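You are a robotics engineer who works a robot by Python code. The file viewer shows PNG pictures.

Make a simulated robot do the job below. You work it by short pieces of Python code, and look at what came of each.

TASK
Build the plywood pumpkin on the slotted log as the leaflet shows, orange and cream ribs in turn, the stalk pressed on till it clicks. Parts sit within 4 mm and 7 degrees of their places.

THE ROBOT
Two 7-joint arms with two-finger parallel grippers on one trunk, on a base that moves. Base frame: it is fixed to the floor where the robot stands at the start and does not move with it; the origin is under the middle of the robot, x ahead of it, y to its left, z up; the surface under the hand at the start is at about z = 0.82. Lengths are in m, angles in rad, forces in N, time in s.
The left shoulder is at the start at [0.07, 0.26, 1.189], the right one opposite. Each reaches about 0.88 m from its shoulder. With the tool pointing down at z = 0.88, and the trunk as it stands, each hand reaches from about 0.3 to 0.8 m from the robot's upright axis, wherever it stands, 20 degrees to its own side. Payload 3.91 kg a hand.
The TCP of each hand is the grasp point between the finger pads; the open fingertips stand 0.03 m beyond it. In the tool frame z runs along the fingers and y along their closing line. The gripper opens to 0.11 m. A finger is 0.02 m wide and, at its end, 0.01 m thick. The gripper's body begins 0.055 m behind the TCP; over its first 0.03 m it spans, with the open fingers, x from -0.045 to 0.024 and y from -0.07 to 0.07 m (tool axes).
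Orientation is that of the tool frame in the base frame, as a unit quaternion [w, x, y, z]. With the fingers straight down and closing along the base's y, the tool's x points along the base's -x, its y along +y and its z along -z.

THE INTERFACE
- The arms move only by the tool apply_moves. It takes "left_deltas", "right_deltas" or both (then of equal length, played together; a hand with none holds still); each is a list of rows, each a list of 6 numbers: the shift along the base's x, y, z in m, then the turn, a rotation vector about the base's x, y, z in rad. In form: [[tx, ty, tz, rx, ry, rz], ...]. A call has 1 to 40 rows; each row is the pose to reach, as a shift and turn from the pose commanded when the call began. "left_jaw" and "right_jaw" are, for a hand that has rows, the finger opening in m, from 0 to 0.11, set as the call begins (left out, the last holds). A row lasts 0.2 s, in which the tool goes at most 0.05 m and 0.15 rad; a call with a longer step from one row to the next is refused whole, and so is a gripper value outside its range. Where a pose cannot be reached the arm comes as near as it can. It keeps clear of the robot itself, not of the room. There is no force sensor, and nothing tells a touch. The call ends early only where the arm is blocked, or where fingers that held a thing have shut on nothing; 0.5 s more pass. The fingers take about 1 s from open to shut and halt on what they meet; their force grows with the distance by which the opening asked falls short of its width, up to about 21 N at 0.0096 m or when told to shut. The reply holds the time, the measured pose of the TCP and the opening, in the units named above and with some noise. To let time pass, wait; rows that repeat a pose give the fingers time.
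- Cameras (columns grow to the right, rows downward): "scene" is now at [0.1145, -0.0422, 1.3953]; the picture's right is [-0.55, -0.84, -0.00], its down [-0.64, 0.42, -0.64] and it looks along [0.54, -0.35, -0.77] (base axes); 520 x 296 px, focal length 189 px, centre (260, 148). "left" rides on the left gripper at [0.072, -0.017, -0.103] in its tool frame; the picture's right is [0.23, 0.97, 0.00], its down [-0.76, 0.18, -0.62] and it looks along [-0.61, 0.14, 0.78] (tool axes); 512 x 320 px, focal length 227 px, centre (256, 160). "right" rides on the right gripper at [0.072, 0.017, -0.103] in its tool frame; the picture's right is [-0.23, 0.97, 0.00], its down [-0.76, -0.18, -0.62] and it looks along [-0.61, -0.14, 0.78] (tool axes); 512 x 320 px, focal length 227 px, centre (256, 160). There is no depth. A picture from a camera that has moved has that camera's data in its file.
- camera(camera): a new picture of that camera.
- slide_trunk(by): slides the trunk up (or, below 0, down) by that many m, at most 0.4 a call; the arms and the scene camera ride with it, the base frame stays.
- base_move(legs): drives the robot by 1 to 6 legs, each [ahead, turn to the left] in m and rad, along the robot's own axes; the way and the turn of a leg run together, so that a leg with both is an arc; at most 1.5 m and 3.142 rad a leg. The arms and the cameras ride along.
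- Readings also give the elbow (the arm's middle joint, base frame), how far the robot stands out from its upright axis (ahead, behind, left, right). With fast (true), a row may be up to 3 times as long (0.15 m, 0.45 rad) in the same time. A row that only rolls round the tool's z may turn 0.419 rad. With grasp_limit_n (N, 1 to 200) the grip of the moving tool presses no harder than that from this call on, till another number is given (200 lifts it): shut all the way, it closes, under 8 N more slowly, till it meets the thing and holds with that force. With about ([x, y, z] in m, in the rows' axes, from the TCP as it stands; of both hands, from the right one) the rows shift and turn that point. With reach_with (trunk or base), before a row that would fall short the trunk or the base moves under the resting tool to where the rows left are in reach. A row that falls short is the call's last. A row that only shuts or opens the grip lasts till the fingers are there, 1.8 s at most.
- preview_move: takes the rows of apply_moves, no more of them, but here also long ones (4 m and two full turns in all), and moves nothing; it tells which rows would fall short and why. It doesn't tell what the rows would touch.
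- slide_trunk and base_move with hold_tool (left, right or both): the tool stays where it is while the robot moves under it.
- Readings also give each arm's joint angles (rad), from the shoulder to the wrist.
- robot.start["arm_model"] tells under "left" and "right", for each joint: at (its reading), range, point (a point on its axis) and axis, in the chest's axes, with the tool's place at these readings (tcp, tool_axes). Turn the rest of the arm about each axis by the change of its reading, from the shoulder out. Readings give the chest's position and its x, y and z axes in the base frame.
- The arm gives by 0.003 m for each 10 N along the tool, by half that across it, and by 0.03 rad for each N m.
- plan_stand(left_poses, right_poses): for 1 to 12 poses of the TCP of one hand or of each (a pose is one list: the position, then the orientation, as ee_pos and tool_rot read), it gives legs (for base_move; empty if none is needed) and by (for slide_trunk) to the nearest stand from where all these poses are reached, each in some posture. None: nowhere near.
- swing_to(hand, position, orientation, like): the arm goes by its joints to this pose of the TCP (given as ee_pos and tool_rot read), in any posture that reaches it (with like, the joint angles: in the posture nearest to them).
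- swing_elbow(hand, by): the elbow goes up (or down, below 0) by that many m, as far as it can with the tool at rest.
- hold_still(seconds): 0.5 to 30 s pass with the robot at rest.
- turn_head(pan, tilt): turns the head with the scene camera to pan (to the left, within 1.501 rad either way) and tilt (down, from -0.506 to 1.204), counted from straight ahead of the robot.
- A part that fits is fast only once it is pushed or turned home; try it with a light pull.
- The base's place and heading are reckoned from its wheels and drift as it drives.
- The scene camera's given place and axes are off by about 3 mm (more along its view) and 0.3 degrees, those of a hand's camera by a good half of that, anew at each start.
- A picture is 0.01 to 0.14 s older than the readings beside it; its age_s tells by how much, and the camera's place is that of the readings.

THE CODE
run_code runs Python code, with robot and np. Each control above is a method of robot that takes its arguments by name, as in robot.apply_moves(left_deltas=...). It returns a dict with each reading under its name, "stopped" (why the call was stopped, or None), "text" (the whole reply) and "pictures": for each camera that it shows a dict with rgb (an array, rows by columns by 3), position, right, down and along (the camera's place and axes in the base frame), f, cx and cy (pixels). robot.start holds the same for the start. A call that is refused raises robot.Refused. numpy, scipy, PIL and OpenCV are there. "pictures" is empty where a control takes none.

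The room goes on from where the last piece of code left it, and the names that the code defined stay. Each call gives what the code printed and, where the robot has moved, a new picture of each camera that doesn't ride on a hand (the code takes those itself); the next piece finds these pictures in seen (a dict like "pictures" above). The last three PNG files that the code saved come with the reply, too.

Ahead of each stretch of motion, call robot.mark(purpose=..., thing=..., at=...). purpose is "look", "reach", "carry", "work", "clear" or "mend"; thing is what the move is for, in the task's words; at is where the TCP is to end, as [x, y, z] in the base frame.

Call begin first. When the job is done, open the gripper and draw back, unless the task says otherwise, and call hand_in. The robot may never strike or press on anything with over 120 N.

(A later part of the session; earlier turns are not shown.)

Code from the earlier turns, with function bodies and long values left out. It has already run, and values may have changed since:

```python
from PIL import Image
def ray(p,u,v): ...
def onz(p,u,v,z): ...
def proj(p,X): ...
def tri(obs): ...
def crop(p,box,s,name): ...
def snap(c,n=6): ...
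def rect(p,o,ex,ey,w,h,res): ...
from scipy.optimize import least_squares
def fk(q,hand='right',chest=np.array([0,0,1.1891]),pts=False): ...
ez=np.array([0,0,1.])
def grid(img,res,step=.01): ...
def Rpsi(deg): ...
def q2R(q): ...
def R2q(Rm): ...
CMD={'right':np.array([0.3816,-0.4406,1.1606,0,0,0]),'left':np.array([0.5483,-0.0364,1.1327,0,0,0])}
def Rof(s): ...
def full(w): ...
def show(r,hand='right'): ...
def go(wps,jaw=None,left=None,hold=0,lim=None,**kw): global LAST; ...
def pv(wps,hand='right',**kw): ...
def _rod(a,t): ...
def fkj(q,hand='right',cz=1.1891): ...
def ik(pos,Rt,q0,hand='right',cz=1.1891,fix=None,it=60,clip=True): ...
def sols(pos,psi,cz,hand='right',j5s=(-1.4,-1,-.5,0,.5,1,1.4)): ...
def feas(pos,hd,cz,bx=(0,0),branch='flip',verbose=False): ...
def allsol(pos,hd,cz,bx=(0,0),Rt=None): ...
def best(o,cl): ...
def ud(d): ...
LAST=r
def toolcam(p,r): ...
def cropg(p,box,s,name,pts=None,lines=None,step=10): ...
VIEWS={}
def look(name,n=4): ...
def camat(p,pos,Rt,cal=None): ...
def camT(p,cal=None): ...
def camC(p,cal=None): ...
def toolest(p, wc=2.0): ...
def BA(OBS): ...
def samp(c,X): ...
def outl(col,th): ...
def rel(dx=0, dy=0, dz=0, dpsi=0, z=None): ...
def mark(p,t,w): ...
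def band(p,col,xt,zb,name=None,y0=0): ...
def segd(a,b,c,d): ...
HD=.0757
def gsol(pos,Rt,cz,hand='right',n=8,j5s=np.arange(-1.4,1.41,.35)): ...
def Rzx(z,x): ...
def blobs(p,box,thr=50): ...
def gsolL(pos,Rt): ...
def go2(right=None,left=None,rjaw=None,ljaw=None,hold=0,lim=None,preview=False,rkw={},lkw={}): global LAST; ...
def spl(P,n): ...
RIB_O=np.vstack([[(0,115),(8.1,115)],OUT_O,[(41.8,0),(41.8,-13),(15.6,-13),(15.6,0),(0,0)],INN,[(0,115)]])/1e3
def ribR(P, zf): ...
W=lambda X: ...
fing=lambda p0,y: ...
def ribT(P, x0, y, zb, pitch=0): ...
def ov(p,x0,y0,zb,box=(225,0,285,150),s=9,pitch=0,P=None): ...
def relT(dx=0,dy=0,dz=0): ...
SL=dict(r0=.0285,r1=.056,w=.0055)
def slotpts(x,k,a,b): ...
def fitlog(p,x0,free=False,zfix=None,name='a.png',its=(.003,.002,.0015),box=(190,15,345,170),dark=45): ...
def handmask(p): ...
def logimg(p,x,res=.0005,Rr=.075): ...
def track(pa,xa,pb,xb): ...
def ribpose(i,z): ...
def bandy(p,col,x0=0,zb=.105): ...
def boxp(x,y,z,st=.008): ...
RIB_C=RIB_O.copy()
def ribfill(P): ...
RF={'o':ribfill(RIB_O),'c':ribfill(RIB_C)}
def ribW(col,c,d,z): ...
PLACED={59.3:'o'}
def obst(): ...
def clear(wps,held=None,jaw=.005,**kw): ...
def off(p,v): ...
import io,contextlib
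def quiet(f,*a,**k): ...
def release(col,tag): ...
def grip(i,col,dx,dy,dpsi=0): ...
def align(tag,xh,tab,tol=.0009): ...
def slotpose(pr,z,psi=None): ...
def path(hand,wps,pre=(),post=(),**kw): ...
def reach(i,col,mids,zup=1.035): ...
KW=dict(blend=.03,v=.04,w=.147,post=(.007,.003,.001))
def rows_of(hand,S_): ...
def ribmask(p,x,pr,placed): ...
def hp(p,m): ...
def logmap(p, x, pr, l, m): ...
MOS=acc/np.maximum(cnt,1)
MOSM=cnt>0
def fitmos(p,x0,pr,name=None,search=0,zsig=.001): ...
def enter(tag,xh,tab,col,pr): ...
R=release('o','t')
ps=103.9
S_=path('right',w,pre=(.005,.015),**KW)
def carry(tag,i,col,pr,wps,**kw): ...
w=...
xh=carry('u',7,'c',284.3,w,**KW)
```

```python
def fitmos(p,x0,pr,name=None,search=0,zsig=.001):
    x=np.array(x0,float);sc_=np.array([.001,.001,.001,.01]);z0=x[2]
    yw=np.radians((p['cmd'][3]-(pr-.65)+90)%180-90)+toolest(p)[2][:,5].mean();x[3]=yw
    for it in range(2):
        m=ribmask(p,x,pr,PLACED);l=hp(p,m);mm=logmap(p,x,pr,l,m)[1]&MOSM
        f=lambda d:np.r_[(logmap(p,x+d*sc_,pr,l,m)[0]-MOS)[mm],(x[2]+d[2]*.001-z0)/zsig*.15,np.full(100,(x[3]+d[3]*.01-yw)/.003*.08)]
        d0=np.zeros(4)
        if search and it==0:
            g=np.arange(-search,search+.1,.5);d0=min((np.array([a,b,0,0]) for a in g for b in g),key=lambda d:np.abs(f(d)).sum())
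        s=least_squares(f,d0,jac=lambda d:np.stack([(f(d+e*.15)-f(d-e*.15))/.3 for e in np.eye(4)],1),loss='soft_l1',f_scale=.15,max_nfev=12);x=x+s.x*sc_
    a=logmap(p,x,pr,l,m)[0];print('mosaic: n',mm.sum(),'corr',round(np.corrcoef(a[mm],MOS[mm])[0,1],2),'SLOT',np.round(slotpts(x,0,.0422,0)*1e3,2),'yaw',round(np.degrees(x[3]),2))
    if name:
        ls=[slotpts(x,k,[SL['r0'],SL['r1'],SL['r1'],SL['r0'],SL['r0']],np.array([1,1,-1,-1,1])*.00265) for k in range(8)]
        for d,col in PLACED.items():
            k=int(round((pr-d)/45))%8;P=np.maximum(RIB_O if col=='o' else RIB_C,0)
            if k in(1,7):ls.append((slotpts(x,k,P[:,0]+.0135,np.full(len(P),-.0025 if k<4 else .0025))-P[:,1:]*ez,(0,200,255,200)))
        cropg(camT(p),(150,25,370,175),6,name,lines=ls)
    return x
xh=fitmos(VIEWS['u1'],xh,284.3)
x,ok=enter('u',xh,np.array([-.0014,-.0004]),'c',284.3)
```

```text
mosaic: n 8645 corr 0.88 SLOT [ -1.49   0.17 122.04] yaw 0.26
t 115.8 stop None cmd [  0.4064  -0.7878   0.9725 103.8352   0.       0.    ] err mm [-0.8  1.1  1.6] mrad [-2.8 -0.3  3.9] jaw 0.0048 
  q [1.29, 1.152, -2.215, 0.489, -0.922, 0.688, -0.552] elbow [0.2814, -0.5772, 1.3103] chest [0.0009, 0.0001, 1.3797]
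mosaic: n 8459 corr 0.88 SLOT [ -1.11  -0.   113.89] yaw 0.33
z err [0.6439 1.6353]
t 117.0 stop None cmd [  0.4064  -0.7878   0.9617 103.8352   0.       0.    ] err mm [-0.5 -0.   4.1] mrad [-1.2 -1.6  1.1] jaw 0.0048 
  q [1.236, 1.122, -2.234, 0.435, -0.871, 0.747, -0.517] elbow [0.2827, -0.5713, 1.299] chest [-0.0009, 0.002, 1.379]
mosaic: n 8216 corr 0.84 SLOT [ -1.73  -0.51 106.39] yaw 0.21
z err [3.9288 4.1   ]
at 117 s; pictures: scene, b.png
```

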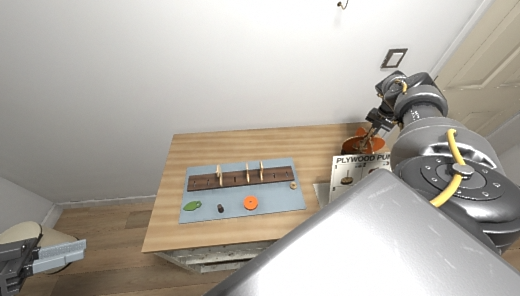

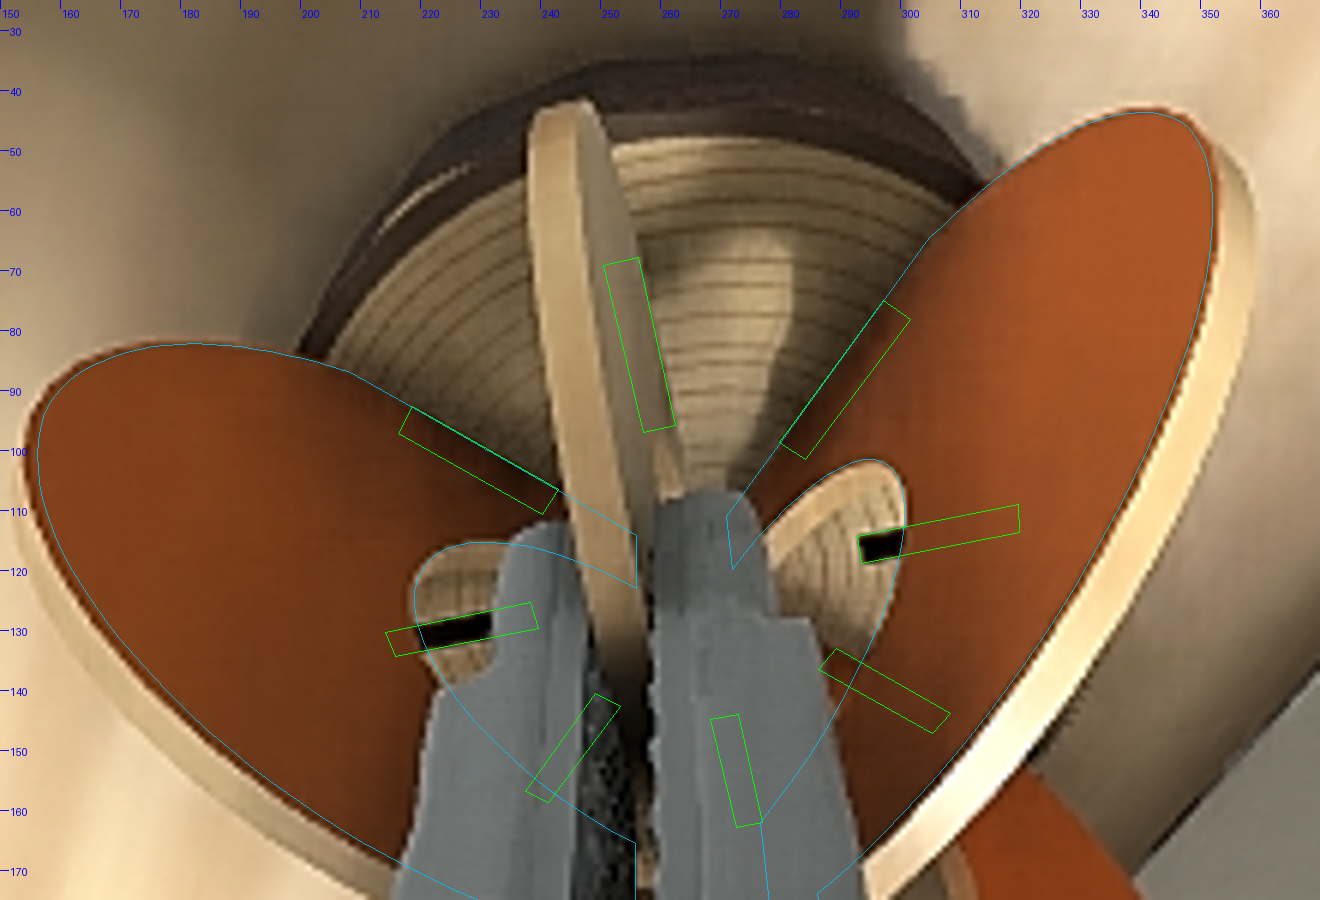

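```python
def release(col,tag):
    mark('clear','cream rib',rel(z=1.035))
    go([rel(z=.9641)],jaw=.018);R=look(tag+'4');assert LAST['right_gripper_width']>.015
    ov(R,0,0,.105,(150,25,370,200),5,P=RIB_C).save('b.png');return R
def reach(i,col,mids,zup=1.035):
    w=[rel(z=zup)]+mids+[ribpose(i,1.02),ribpose(i,.9478)]
    kw=dict(blend=.02,post=(.005,.0015),v=.042,w=.147)
    r=pv(w,**kw);assert 'every row' in r['text'];clear(w,None,.018,blend=.02)
    mark('reach','cream rib',w[-1]);go(w,**kw)
    R=look(f'g{i}a');y=bandy(R,col)
    Image.fromarray(np.hstack([ov(R,0,y,.105,(215,15,295,200),7,P=RIB_C),ov(VIEWS['g7a'],0,.0003,.105,(215,15,295,200),7,P=RIB_C)])).save('a.png');return y
_clear=clear
def clear(*a,**k):
    s=io.StringIO()
    with contextlib.redirect_stdout(s):_clear(*a,**k)
    L_=sorted(s.getvalue().splitlines(),key=lambda l:float(l.split(')')[1].split()[0]));print('\n'.join(L_[:5]+[l for l in L_[5:] if 'leaflet' in l or 'rack' in l]))
R=release('c','u');PLACED[284.3]='c'
y=reach(6,'c',[[.47,-.70,1.06,115]],zup=1.055)
```

```text
t 118.2 stop None cmd [  0.4064  -0.7878   0.9641 103.8352   0.       0.    ] err mm [ 2.  -0.6 -0.5] mrad [-1.2 -1.6  1.1] jaw 0.0178 
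  q [1.237, 1.126, -2.225, 0.443, -0.874, 0.733, -0.52] elbow [0.2804, -0.5714, 1.3008] chest [0.0004, -0.0006, 1.3782]
21 every row is in reach
   ('fing', 'p239.3') 0.0046 [  0.406  -0.788   0.968 103.835]
   ('fing', 'p329.3') 0.0058 [  0.406  -0.788   0.968 103.835]
   ('fing', 'p284.3') 0.0082 [  0.406  -0.788   0.968 103.835]
   ('fing', 'rack') 0.009 [  0.507  -0.253   0.969 158.3  ]
   ('hand', 'rod') 0.0115 [  0.406  -0.788   0.968 103.835]
   ('hand', 'rack') 0.0453 [  0.507  -0.253   0.948 158.3  ]
t 123.1 stop None cmd [  0.5074  -0.2533   0.9478 158.3      0.       0.    ] err mm [ 1.3  0.1 -0.7] mrad [ 2.  -0.4 -1.5] jaw 0.0178 
  q [1.447, 0.653, -2.005, 1.714, -1.077, -0.168, -0.073] elbow [0.4205, -0.4373, 1.323] chest [0.0006, 0.0002, 1.3803]
[ 0.15  0.1   0.02  0.02  0.02  0.02 -0.    0.2   0.17  0.25]
at 123 s; pictures: scene, b.png, a.png
```

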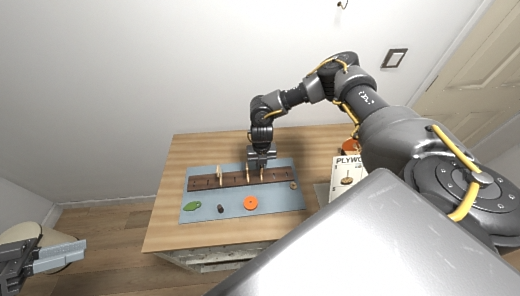

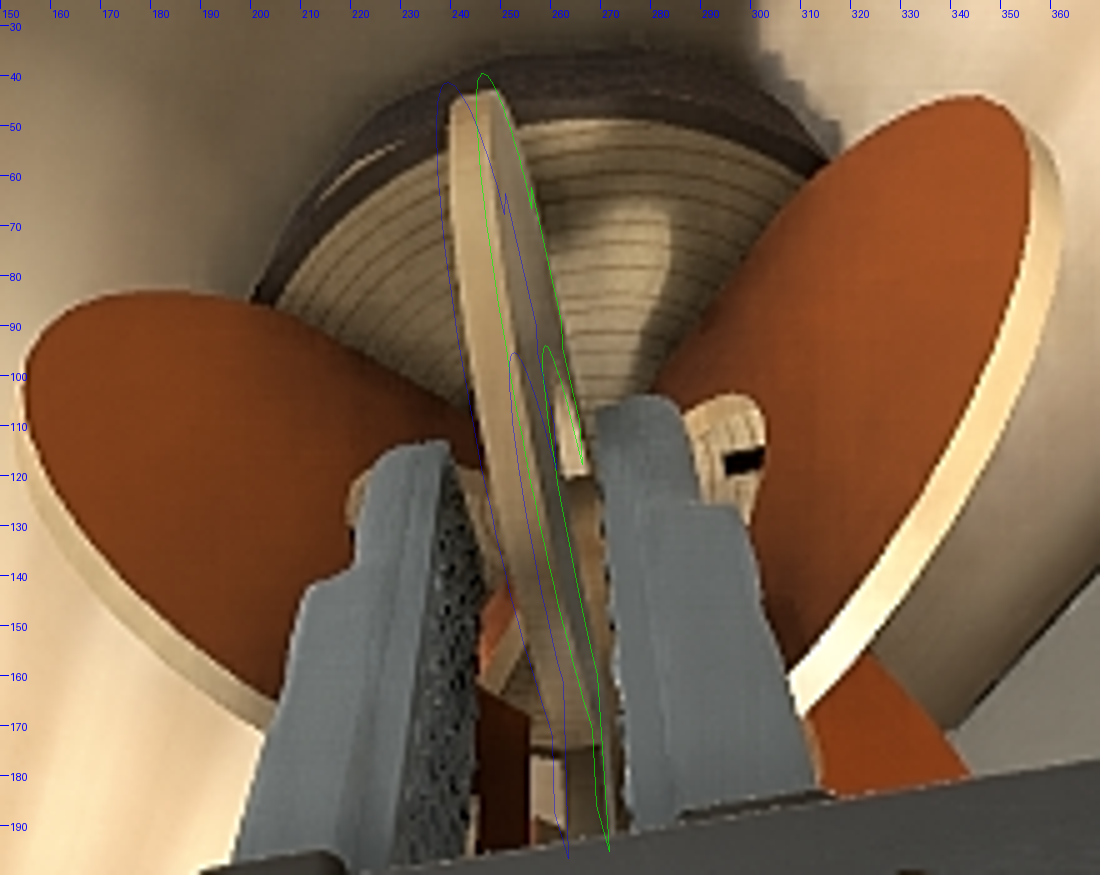

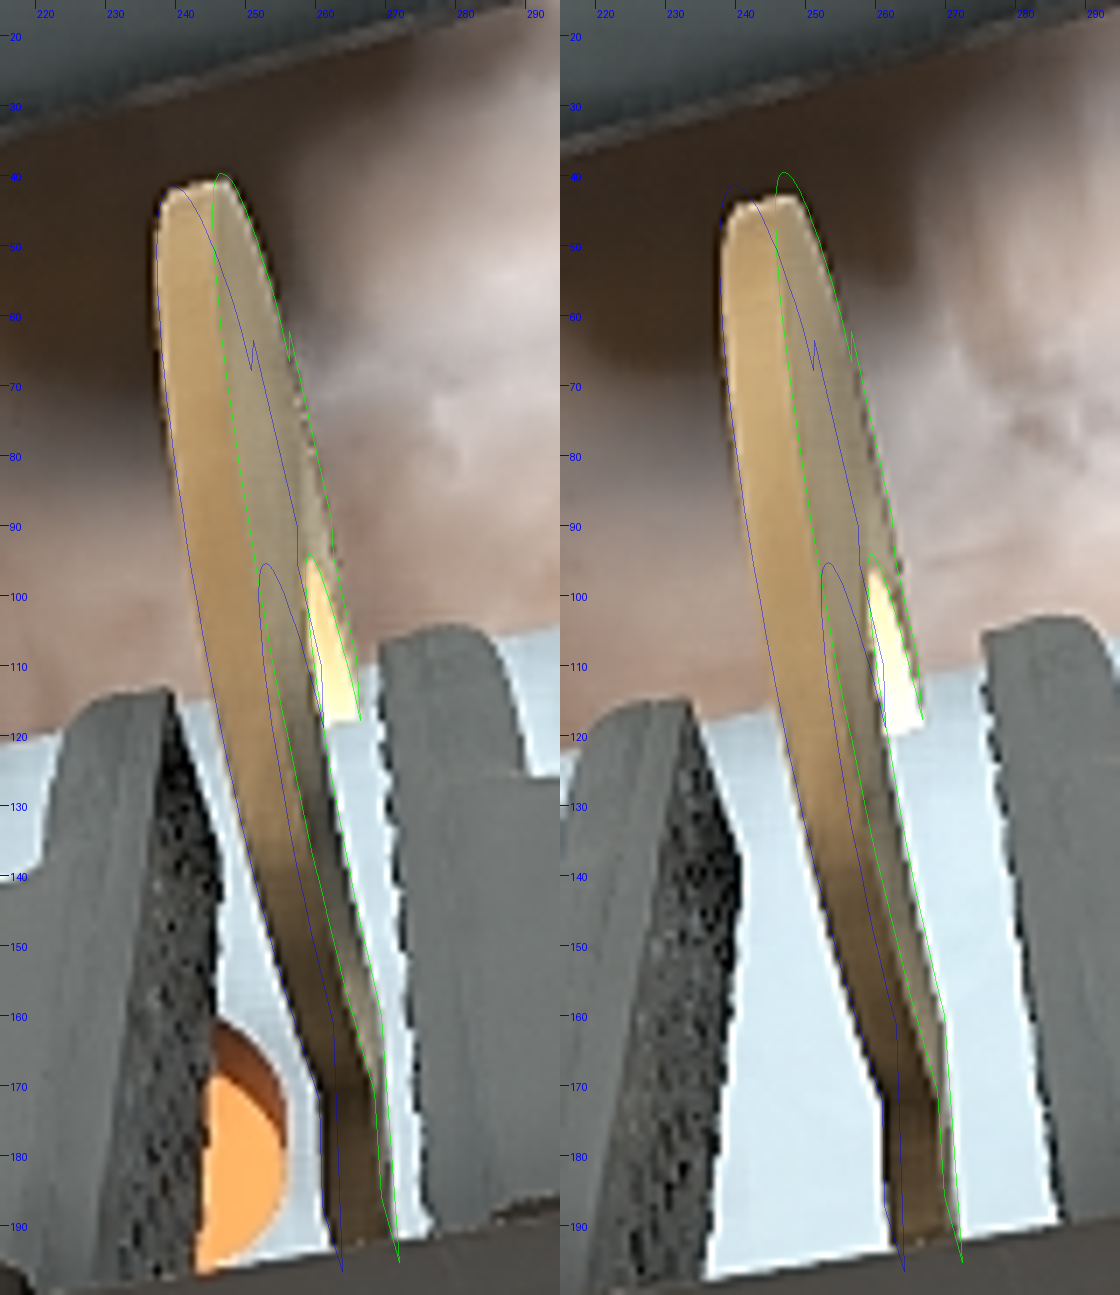

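```python
grip(6,'c',0,0)
ps=193.75
w=[rel(z=1.0),[.53,-.50,1.02,180],off(slotpose(14.3,1.01,ps),.10*ud(35)),off(slotpose(14.3,1.002,ps),.015*ud(20)),slotpose(14.3,.982,ps)]
KW.update(v=.033,blend=.025)
r=pv(w,pre=(.005,.015),**KW);clear(w,'c',blend=.025,post=(.007,))
```

```text
t 124.2 stop None cmd [  0.5074  -0.2533   0.9478 158.3      0.       0.    ] err mm [ 1.5  0.4 -0.8] mrad [ 2.  -0.4 -1.5] jaw 0.0046 
  q [1.475, 0.648, -2.042, 1.724, -1.056, -0.154, -0.059] elbow [0.4206, -0.4362, 1.3295] chest [-0.0003, 0.0008, 1.3757]
[-3.55 -2.38 -0.03  0.12  0.12  0.2   0.2   0.32  0.32  0.35]
24 every row is in reach
   ('held', 'p59.3') 0.0104 [  0.438  -0.736   0.982 193.75 ]
   ('held', 'p329.3') 0.0105 [  0.438  -0.736   0.982 193.75 ]
   ('held', 'rod') 0.0137 [  0.438  -0.736   0.989 193.75 ]
   ('fing', 'p329.3') 0.0139 [  0.438  -0.736   0.989 193.75 ]
   ('fing', 'p59.3') 0.0142 [  0.438  -0.736   0.982 193.75 ]
   ('fing', 'rack') 0.0414 [  0.507  -0.253   0.951 158.3  ]
   ('hand', 'rack') 0.049 [  0.507  -0.253   0.951 158.3  ]
   ('held', 'rack') 0.0599 [  0.507  -0.253   0.951 158.3  ]
at 124 s; pictures: scene, b.png
```

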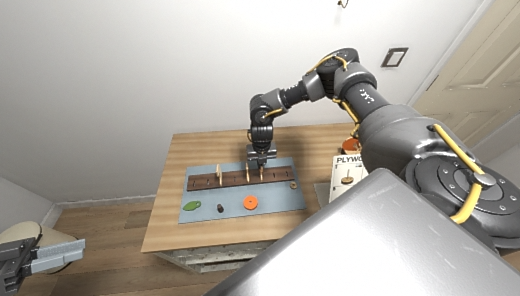

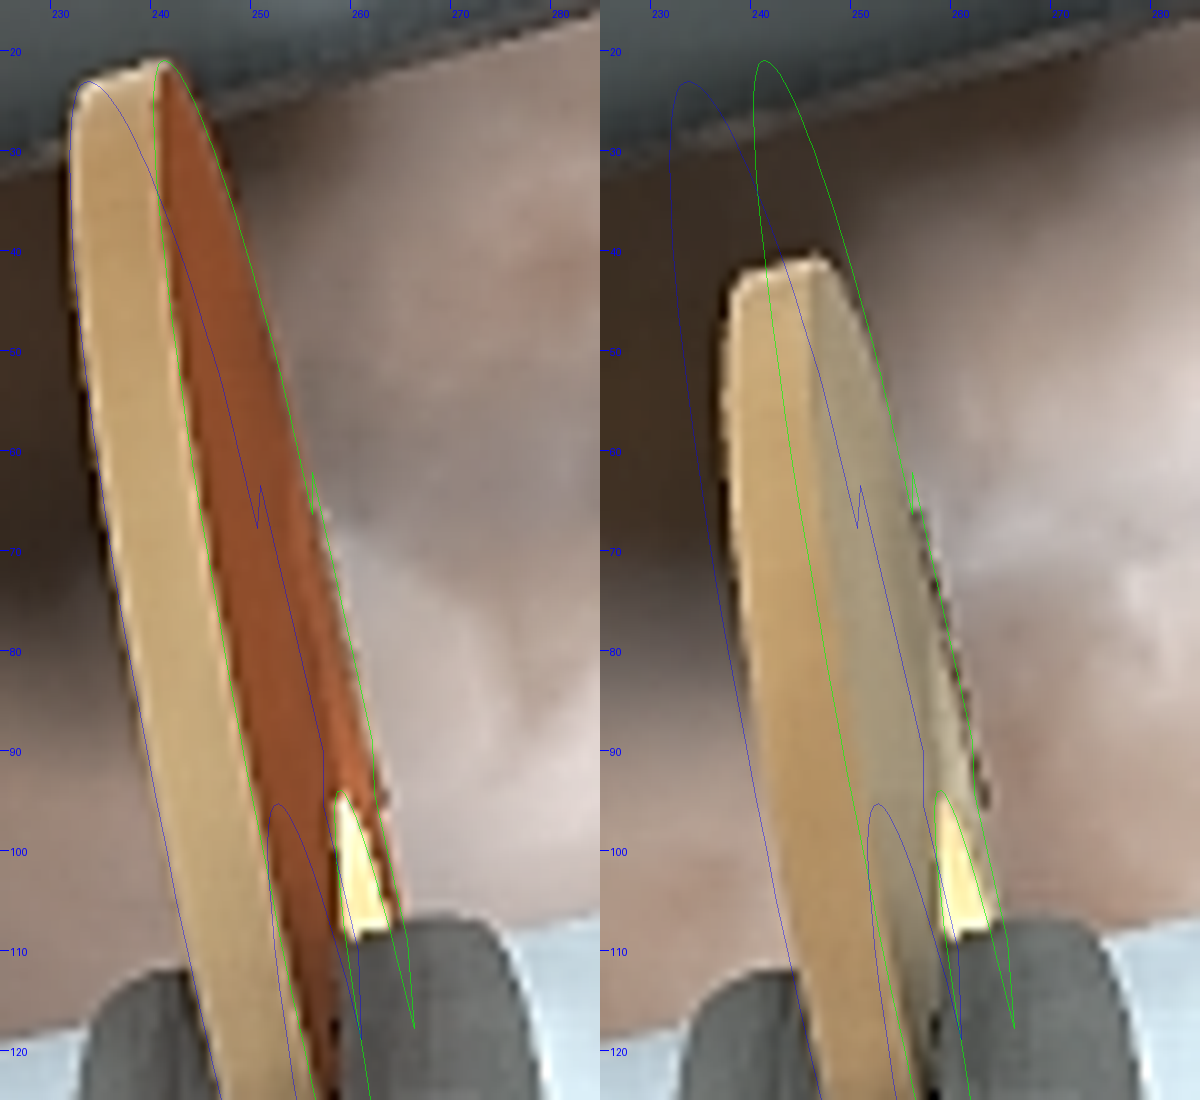

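```python
def setin(tag,xh,tab,pr):
    d=slotpts(xh,0,.0422,0)[:2]-tab;e=toolest(VIEWS[tag+'1'])[2][:,:3].mean(0);et=Rof(CMD['right']).T@e
    print('offset',d*1e3,'arm error in tool',et*1e3)
    if np.abs(d).max()>.0016 or np.linalg.norm(e)>.003:print('LOOK FIRST');return None,False
    # part of the arm's own error goes by itself
    return enter(tag,xh,tab-.4*et[:2],'c',pr)
xh=carry('v',6,'c',14.3,w,**KW)
x,ok=setin('v',xh,np.array([-.0011,-.0003]),14.3)
```

```text
24 every row is in reach
t 129.4 stop None cmd [  0.4377  -0.7363   0.982  193.75     0.       0.    ] err mm [-1.   1.  -1.8] mrad [ 0.2 -2.  -1.4] jaw 0.0046 
  q [1.485, 1.215, -2.231, 0.827, -0.958, 0.45, -1.967] elbow [0.266, -0.5855, 1.3518] chest [0.0005, -0.0009, 1.3788]
[[-0.1076  0.4663 -1.1575  1.2044 -0.7637 -0.9296]
 [-1.0405  1.0425 -1.8     0.2394 -1.9854 -1.4426]]
mosaic: n 7461 corr 0.93 SLOT [ -2.07   0.99 121.91] yaw 0.0
offset [-0.9717  1.2928] arm error in tool [-0.3783 -0.8692  1.4787]
t 130.6 stop None cmd [  0.437   -0.7373   0.9726 193.838    0.       0.    ] err mm [-0.1  0.3 -0.1] mrad [ 0.5 -4.  -3. ] jaw 0.0046 
  q [1.454, 1.21, -2.224, 0.817, -0.934, 0.459, -1.958] elbow [0.2691, -0.5866, 1.3417] chest [0.0005, -0.0009, 1.3788]
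mosaic: n 7628 corr 0.92 SLOT [ -0.9    0.53 113.91] yaw 0.04
z err [ 0.7608 -0.0862]
t 131.9 stop None cmd [  0.437   -0.7373   0.9617 193.838    0.       0.    ] err mm [1.1 0.6 2.4] mrad [ 0.2 -2.  -3. ] jaw 0.0046 
  q [1.412, 1.187, -2.224, 0.78, -0.906, 0.487, -1.948] elbow [0.2717, -0.5823, 1.3331] chest [-0.0006, 0.002, 1.3799]
mosaic: n 7709 corr 0.93 SLOT [ -0.78   0.17 105.4 ] yaw -0.07
z err [2.3854 2.4   ]
at 132 s; pictures: scene, a.png, b.png
```

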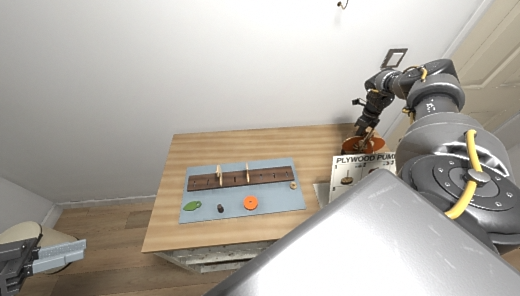

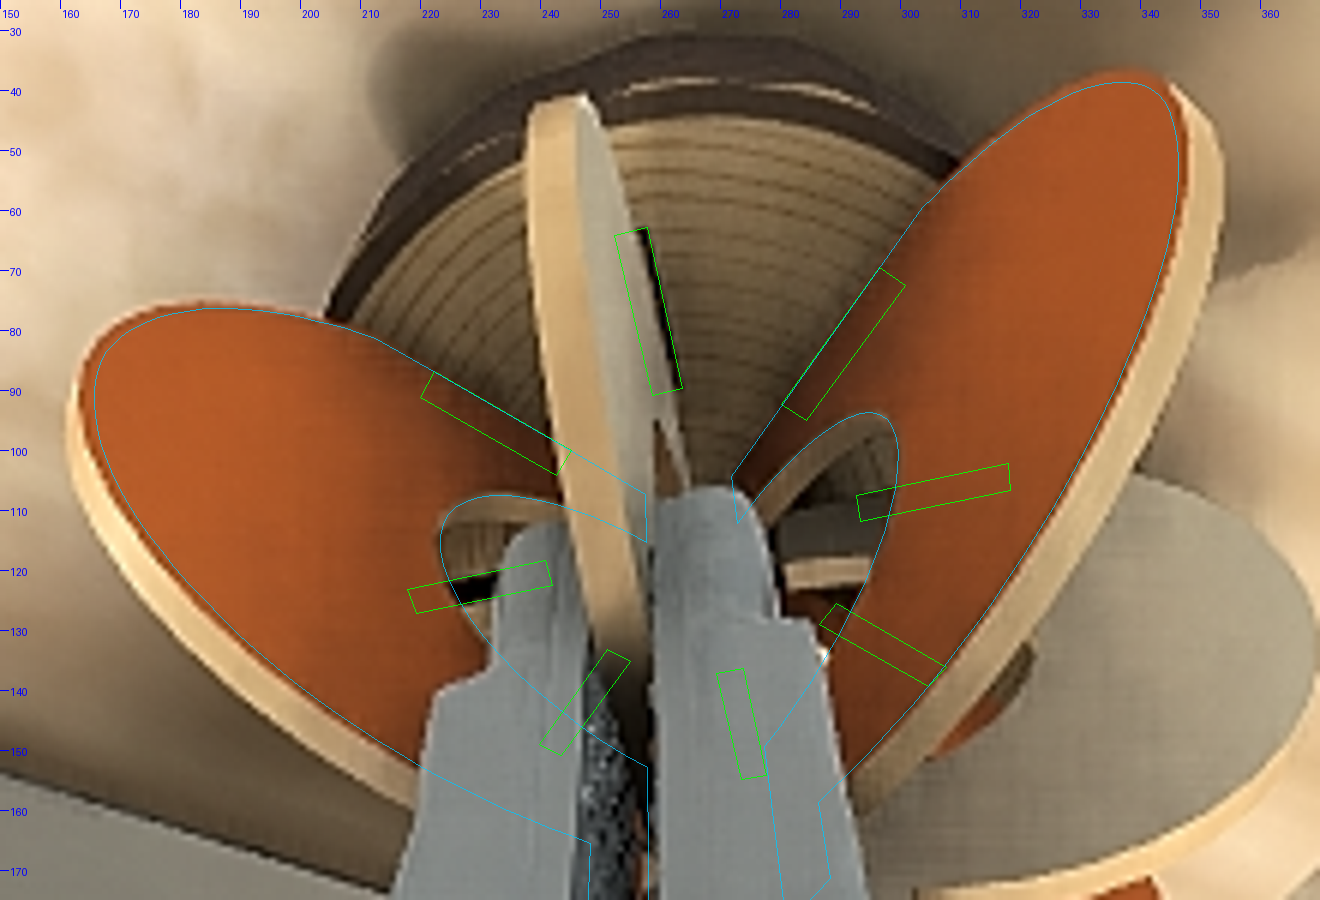

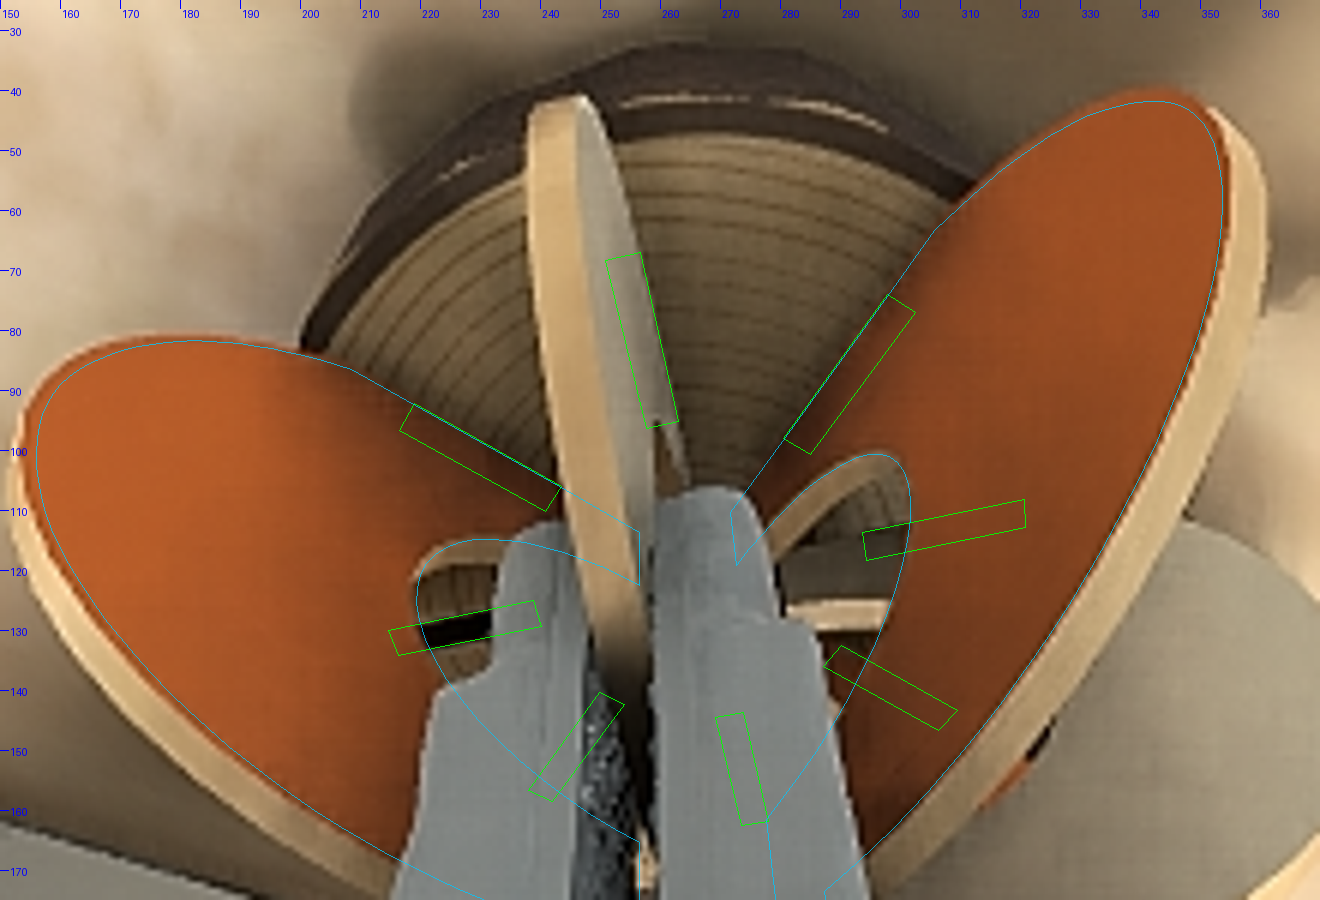

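```python
R=release('c','v');PLACED[14.3]='c'
pts=dict(a=[.385,-.66,1.095],b=[.352,-.715,1.095],c=[.350,-.758,1.095],d=[.355,-.757,1.04],top=[.3966,-.7466,1.07],leaf=[.53,.06,.859],stalk=[.455,-.04,.87],wash=[.403,-.36,.859])
for cz in (1.379,1.40,1.415,1.43):print(cz,{k:float(round(best(allsol(p,HD,cz),'n-'),2)) for k,p in pts.items()})
```

```text
t 132.5 stop None cmd [  0.437   -0.7373   0.9641 193.838    0.       0.    ] err mm [ 1.5  0.5 -0.3] mrad [ 0.2 -2.  -3. ] jaw 0.0176 
  q [1.419, 1.19, -2.222, 0.789, -0.909, 0.48, -1.948] elbow [0.2713, -0.5832, 1.3365] chest [0.0001, -0.0013, 1.3794]
1.379 {'a': -0.49, 'b': -9.0, 'c': -0.47, 'd': 0.17, 'top': 0.17, 'leaf': 0.17, 'stalk': 0.47, 'wash': 0.57}
1.4 {'a': 0.07, 'b': -9.0, 'c': 0.07, 'd': 0.27, 'top': 0.24, 'leaf': 0.1, 'stalk': 0.47, 'wash': 0.57}
1.415 {'a': 0.07, 'b': -9.0, 'c': 0.07, 'd': 0.37, 'top': 0.27, 'leaf': 0.06, 'stalk': 0.47, 'wash': 0.61}
1.43 {'a': 0.17, 'b': -9.0, 'c': 0.17, 'd': 0.37, 'top': 0.3, 'leaf': 0.02, 'stalk': 0.47, 'wash': 0.67}
at 133 s; pictures: scene, b.png
```

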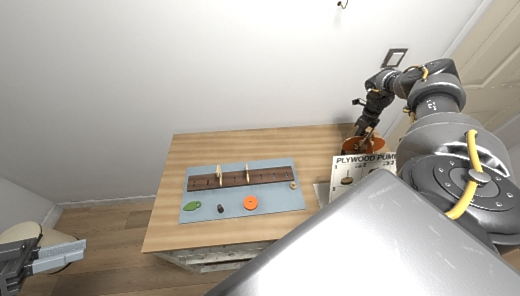

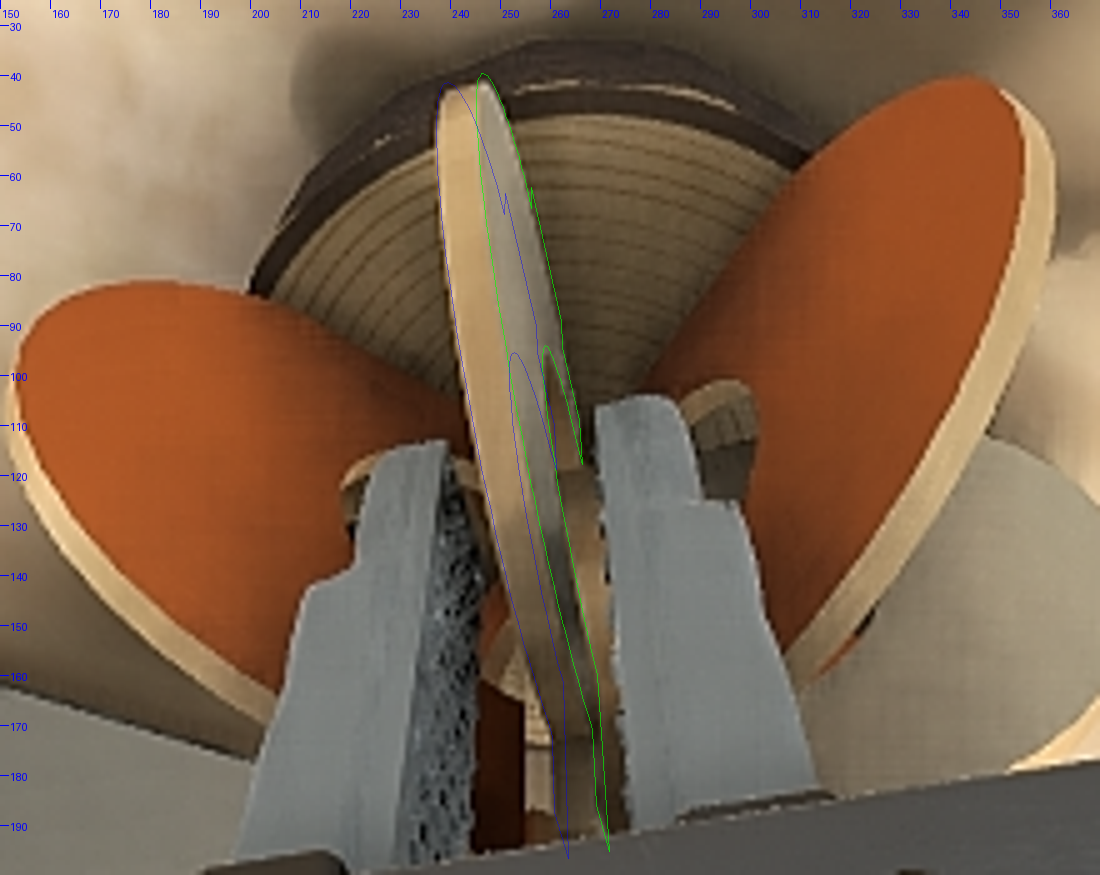

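```python
y=reach(5,'c',[[.49,-.55,1.035,182]],zup=1.03)
```

```text
20 every row is in reach
   ('fing', 'p329.3') 0.0039 [  0.437  -0.737   0.968 193.838]
   ('fing', 'p59.3') 0.0055 [  0.437  -0.737   0.968 193.838]
   ('fing', 'p14.3') 0.008 [  0.437  -0.737   0.986 193.838]
   ('fing', 'rack') 0.009 [  0.53   -0.198   0.97  158.3  ]
   ('hand', 'rod') 0.0117 [  0.437  -0.737   0.968 193.838]
   ('hand', 'rack') 0.0453 [  0.53   -0.198   0.948 158.3  ]
t 136.9 stop None cmd [  0.5295  -0.1976   0.9478 158.3      0.       0.    ] err mm [-1.2  0.  -2.7] mrad [-2.   0.4 -1.5] jaw 0.0176 
  q [1.435, 0.508, -1.962, 1.609, -1.119, -0.138, -0.023] elbow [0.4417, -0.3864, 1.3184] chest [0.0004, 0.0013, 1.3776]
[-0.6  -0.6  -0.65 -0.63 -0.68  3.25 -0.63 -0.63 -0.55 -0.48]
at 137 s; pictures: scene, a.png
```

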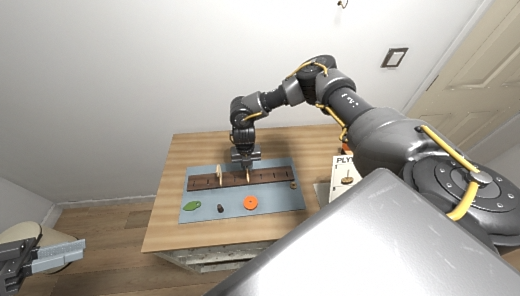

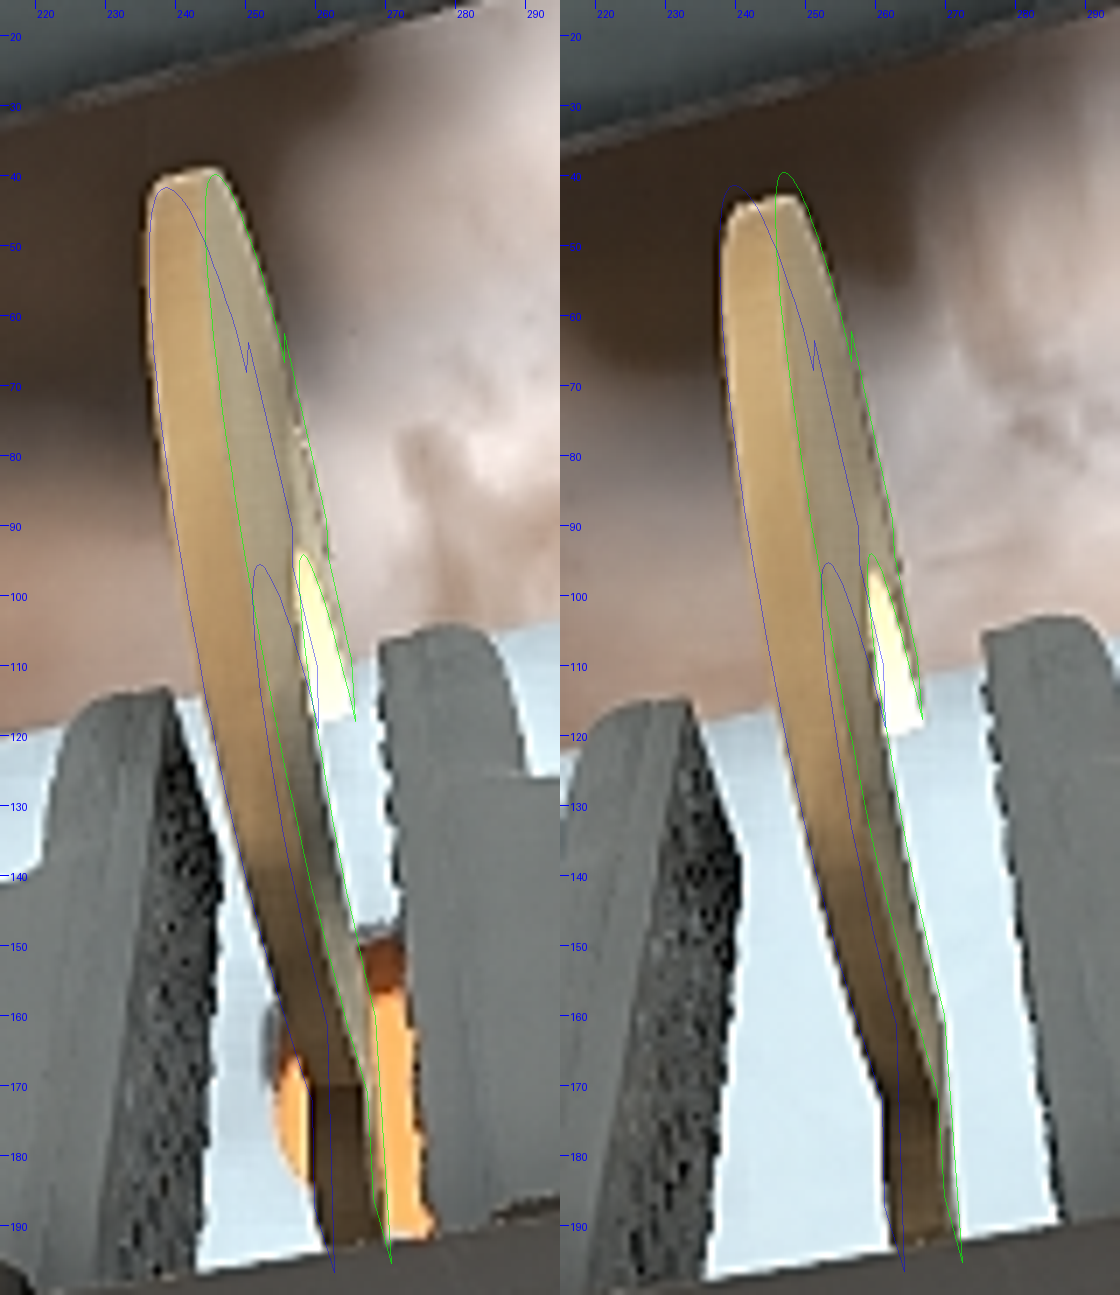

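```python
grip(5,'c',0,-.0005);print(toolest(VIEWS['g5b'])[2]*1e3)
Image.fromarray(np.hstack([ov(VIEWS[v],0.0003,0.0,.1045,(225,30,285,125),8,P=RIB_C) for v in ('g6b','g7b','g5b')])).save('b.png')
ps=13.75
def ln(p,a,d=14):q=np.array(p,float);q[4:6]=a*ud(d+90)[:2];return q
w=[rel(z=1.0),ln([.48,-.45,1.06,80,0,0],.12),ln([.385,-.66,1.098,ps,0,0],.24),ln(off(slotpose(194.3,1.098,ps),.004*ud(194)),.24),ln(off(slotpose(194.3,1.01,ps),.004*ud(194)),.03),slotpose(194.3,.982,ps)]
KW.update(v=.03,blend=.015,w=.14)
r=pv(w,pre=(.005,.015),**KW);clear(w,'c',blend=.015,post=(.007,))
S_=path('right',w,pre=(.005,.015),**KW);print([float(round(best(allsol(s[:3],HD,1.379,Rt=Rof(s)),'n-'),2)) for s in S_[12:]])
```

```text
t 138.1 stop None cmd [  0.5297  -0.1972   0.9478 158.3      0.       0.    ] err mm [-0.7  1.1 -0.3] mrad [-2.   0.4 -1.5] jaw 0.005 
  q [1.436, 0.506, -1.96, 1.607, -1.121, -0.136, -0.021] elbow [0.441, -0.3863, 1.3207] chest [0.0003, 0.0017, 1.3776]
[-3.2  -2.83 -0.03  0.17  0.12  0.2   0.17  0.27  0.27  0.35]
[[-1.0294 -0.5677 -0.6274 -2.358  -0.4547  0.7125]
 [-0.7185  1.0832 -0.3    -1.9642  0.3765 -1.5423]]
33 right hand would fall short: row 23, 24, 25 (row 23: joint 3, 5 at its end (1 is at the shoulder); short by 0.028 m and 0.035 rad; another posture of the arm reaches the last pose; with reach_with the robot looks for a place from which the rows are in reach)
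   ('held', 'p239.3') 0.0104 [ 0.355 -0.757  0.982 13.75 ]
   ('held', 'p149.3') 0.0105 [ 0.355 -0.757  0.982 13.75 ]
   ('held', 'rod') 0.0137 [ 0.355 -0.757  0.989 13.75 ]
   ('fing', 'p149.3') 0.0139 [ 0.355 -0.757  0.989 13.75 ]
   ('fing', 'p239.3') 0.0142 [ 0.355 -0.757  0.982 13.75 ]
   ('hand', 'leaflet') 0.038 [ 0.353 -0.757  1.001 13.75 ]
[0.27, 0.25, 0.17, 0.17, 0.17, 0.08, 0.07, 0.07, -0.04, -0.13, -0.17, -0.18, -0.16, 0.02, 0.11, 0.27, 0.37, 0.37, 0.39, 0.43, 0.45]
at 138 s; pictures: scene, b.png
```

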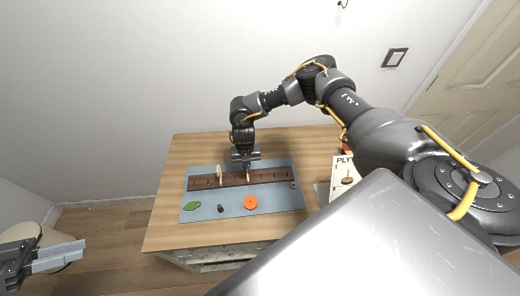

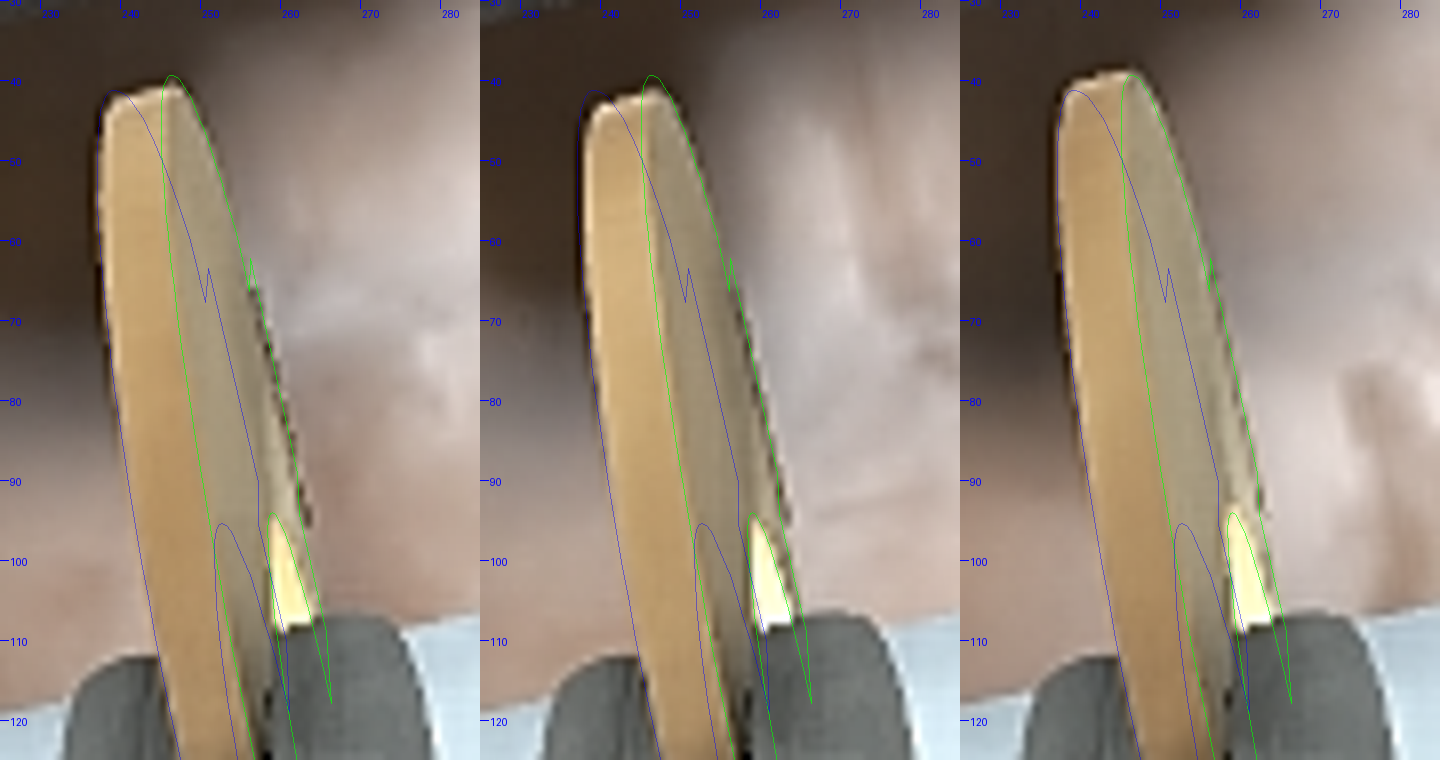

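```python
for tabp in ([.352,-.715,.977],[.350,-.758,.977]):
  for cz in (1.379,1.425):
    out={}
    for d in range(0,360,45):
        s=ln([0,0,0,ps,0,0],.25,d);Rm=Rof(s);p=np.array(tabp)-Rm[:,2]*.118
        out[d]=float(round(best(allsol(p,HD,cz,Rt=Rm),'n-'),2))
    print(tabp,cz,out)
for cz in (1.379,1.425):
  for x in allsol([.352,-.715,1.095],HD,cz):
    if x[2][4]<-.95 and x[0]!='flip':print(cz,x[0],np.round(x[2],2),round(x[1],2))
```

```text
[0.352, -0.715, 0.977] 1.379 {0: -0.05, 45: -0.19, 90: -9.0, 135: -9.0, 180: -9.0, 225: -9.0, 270: 0.01, 315: -0.06}
[0.352, -0.715, 0.977] 1.425 {0: 0.07, 45: 0.07, 90: -9.0, 135: -9.0, 180: -9.0, 225: -9.0, 270: 0.17, 315: 0.08}
[0.35, -0.758, 0.977] 1.379 {0: -0.0, 45: -0.05, 90: -9.0, 135: -9.0, 180: -9.0, 225: -9.0, 270: -0.22, 315: -0.42}
[0.35, -0.758, 0.977] 1.425 {0: 0.1, 45: 0.17, 90: -9.0, 135: -9.0, 180: -9.0, 225: -9.0, 270: -0.08, 315: -0.25}
1.379 n+ [ 3.01  1.29  2.68  1.44 -1.    0.35  1.57] -0.11
1.379 n+ [ 3.08  1.34  2.69  1.42 -1.1   0.3   1.52] -0.13
1.379 n+ [-3.1   1.39  2.7   1.4  -1.2   0.24  1.48] -1.95
1.379 n+ [-2.95  1.45  2.65  1.37 -1.3   0.18  1.43] -1.8
1.379 n+ [-2.66  1.5   2.47  1.34 -1.4   0.11  1.39] -1.5
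1.425 n+ [ 2.89  1.39  2.79  1.39 -1.    0.27  1.54] -0.23
1.425 n+ [ 2.98  1.45  2.8   1.37 -1.1   0.22  1.48] -0.23
1.425 n+ [-3.12  1.5   2.73  1.34 -1.2   0.16  1.43] -1.97
1.425 n+ [-2.21  1.55  1.93  1.31 -1.3   0.09  1.38] -1.06
1.425 n+ [-0.54  1.51  0.38  1.28 -1.4   0.    1.33] 0.07
at 138 s; pictures: none, as the robot has not moved
```

```python
mark('carry','cream rib',slotpose(194.3,.9645))
p0=np.array(LAST['chest position'])
r=robot.slide_trunk(by=.046);LAST=r;print(r['stopped'],np.array(r['chest position'])-p0)
CMD['right'][2]+=.046;CMD['left'][2]+=.046;show(r)
CZ=r['chest position'][2]
for d,a,z in ((0,.25,1.094),(350,.3,1.092),(0,.35,1.09)):
    w=[rel(z=1.01),ln([.48,-.45,1.06,80,0,0],a/2,d),ln([.40,-.66,z,ps,0,0],a,d),ln(off(slotpose(194.3,z,ps),-.002*ud(194)),a,d+8),ln(off(slotpose(194.3,1.01,ps),.004*ud(194)),.03),slotpose(194.3,.982,ps)]
    r=pv(w,**KW);clear(w,'c',blend=.015,post=(.007,))
    S_=path('right',w,**KW);print([float(round(best(allsol(s[:3],HD,CZ,Rt=Rof(s)),'n-'),2)) for s in S_[12:]])
```

```text
None [ 0.0007 -0.0011  0.0456]
t 139.3 stop None cmd [  0.5297  -0.1972   0.9938 158.3      0.       0.    ] err mm [ 0.4  0.7 -1.4] mrad [-2.   0.4 -1.5] jaw 0.005 
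  q [1.421, 0.508, -1.936, 1.602, -1.138, -0.145, -0.03] elbow [0.439, -0.3884, 1.3588] chest [0.001, 0.0006, 1.4232]
30 every row is in reach
   ('held', 'p239.3') 0.0104 [ 0.355 -0.757  0.982 13.75 ]
   ('held', 'p149.3') 0.0105 [ 0.355 -0.757  0.982 13.75 ]
   ('held', 'rod') 0.0137 [ 0.355 -0.757  0.989 13.75 ]
   ('fing', 'p149.3') 0.0139 [ 0.355 -0.757  0.989 13.75 ]
   ('fing', 'p239.3') 0.0142 [ 0.355 -0.757  0.982 13.75 ]
   ('hand', 'leaflet') 0.038 [ 0.353 -0.757  1.    13.75 ]
[0.27, 0.25, 0.17, 0.17, 0.17, 0.14, 0.07, 0.07, 0.07, 0.07, 0.17, 0.27, 0.37, 0.47, 0.55, 0.53, 0.53, 0.52]
30 every row is in reach
   ('held', 'p239.3') 0.0104 [ 0.355 -0.757  0.982 13.75 ]
   ('held', 'p149.3') 0.0105 [ 0.355 -0.757  0.982 13.75 ]
   ('held', 'rod') 0.0137 [ 0.355 -0.757  0.989 13.75 ]
   ('fing', 'p149.3') 0.0139 [ 0.355 -0.757  0.989 13.75 ]
   ('fing', 'p239.3') 0.0142 [ 0.355 -0.757  0.982 13.75 ]
   ('hand', 'leaflet') 0.038 [ 0.353 -0.757  1.    13.75 ]
[0.27, 0.24, 0.17, 0.17, 0.17, 0.12, 0.07, 0.07, 0.07, 0.07, 0.09, 0.27, 0.37, 0.47, 0.55, 0.53, 0.53, 0.52]
30 every row is in reach
   ('held', 'p239.3') 0.0104 [ 0.355 -0.757  0.982 13.75 ]
   ('held', 'p149.3') 0.0105 [ 0.355 -0.757  0.982 13.75 ]
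   ('held', 'rod') 0.0137 [ 0.355 -0.757  0.989 13.75 ]
   ('fing', 'p149.3') 0.0139 [ 0.355 -0.757  0.989 13.75 ]
   ('fing', 'p239.3') 0.0142 [ 0.355 -0.757  0.982 13.75 ]
   ('hand', 'leaflet') 0.038 [ 0.353 -0.757  1.001 13.75 ]
[0.26, 0.19, 0.17, 0.17, 0.14, 0.07, 0.07, 0.07, 0.07, 0.07, 0.07, 0.23, 0.37, 0.47, 0.55, 0.53, 0.53, 0.52]
at 139 s; pictures: scene
```

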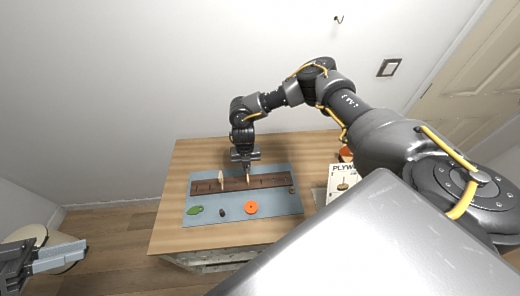

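```python
d,a,z=0,.25,1.096
end=off(slotpose(194.3,.982,ps),-.0008*ud(194))
w=[rel(z=1.005),ln([.48,-.45,1.06,80,0,0],a/2,d),ln([.40,-.66,z,ps,0,0],a,d),ln(slotpose(194.3,z,ps),a,d+10),ln(off(slotpose(194.3,1.01,ps),.005*ud(194)),.03),end]
KW.update(v=.024)
O=obst();S_=path('right',w,**KW);Hh=ribT(RF['c'],0,0,.105)
ds=[min(T.query(s[:3]+Hh@Rof(s).T)[0].min() for T in O.values()) for s in S_];print(len(S_),np.round(np.array(ds)*1e3))
assert min(ds[:-7])>.013
def carry(tag,i,col,pr,wps,pre=(.005,.015),**kw):
    r=pv(wps,pre=pre,**kw);assert 'every row' in r['text']
    mark('carry','cream rib',slotpose(pr,.9645))
    go(wps,pre=pre,**kw)
    R=look(tag+'1');assert LAST['right_gripper_width']>.004
    Image.fromarray(np.hstack([ov(VIEWS[v],0.0003,0.0,.1045,(225,30,285,125),8,P=RIB_C) for v in (f'g{i}b',tag+'1')])).save('c.png')
    e=toolest(R)[2];print(e*1e3)
    return fitmos(R,[-.043,0,.1225+e[:,2].mean(),0],pr,'a.png',search=4)
xh=carry('w',5,'c',194.3,w,pre=(),**KW)
x,ok=setin('w',xh,np.array([.0001,-.0002]),194.3)
```

```text
35 [120. 135. 154. 174. 193. 213. 206. 190. 176. 165. 155. 150. 145. 142. 131. 124. 119. 106.  95.  83.  71.  59.  45.  29.  17.  18.  26.  21.  18.
  19.  11.  11.  10.  10.  10.]
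35 every row is in reach
t 146.5 stop None cmd [ 0.3562 -0.7567  0.982  13.75    0.      0.    ] err mm [-1.8  1.8  0.6] mrad [-0.2  2.  -1.4] jaw 0.005 
  q [1.288, 1.372, -2.131, 0.965, -0.81, 0.386, 1.173] elbow [0.2094, -0.6122, 1.3816] chest [-0.0001, -0.0005, 1.4249]
[[-2.4405  0.5141 -0.0525 -0.0168  3.4091 -1.5819]
 [-1.8357  1.764   0.6    -0.2394  1.9854 -1.4426]]
mosaic: n 8763 corr 0.85 SLOT [ -2.21  -1.   122.74] yaw 0.02
offset [-2.306  -0.8026] arm error in tool [ 1.8061  1.6146 -0.2737]
LOOK FIRST
at 146 s; pictures: scene, c.png, a.png
```

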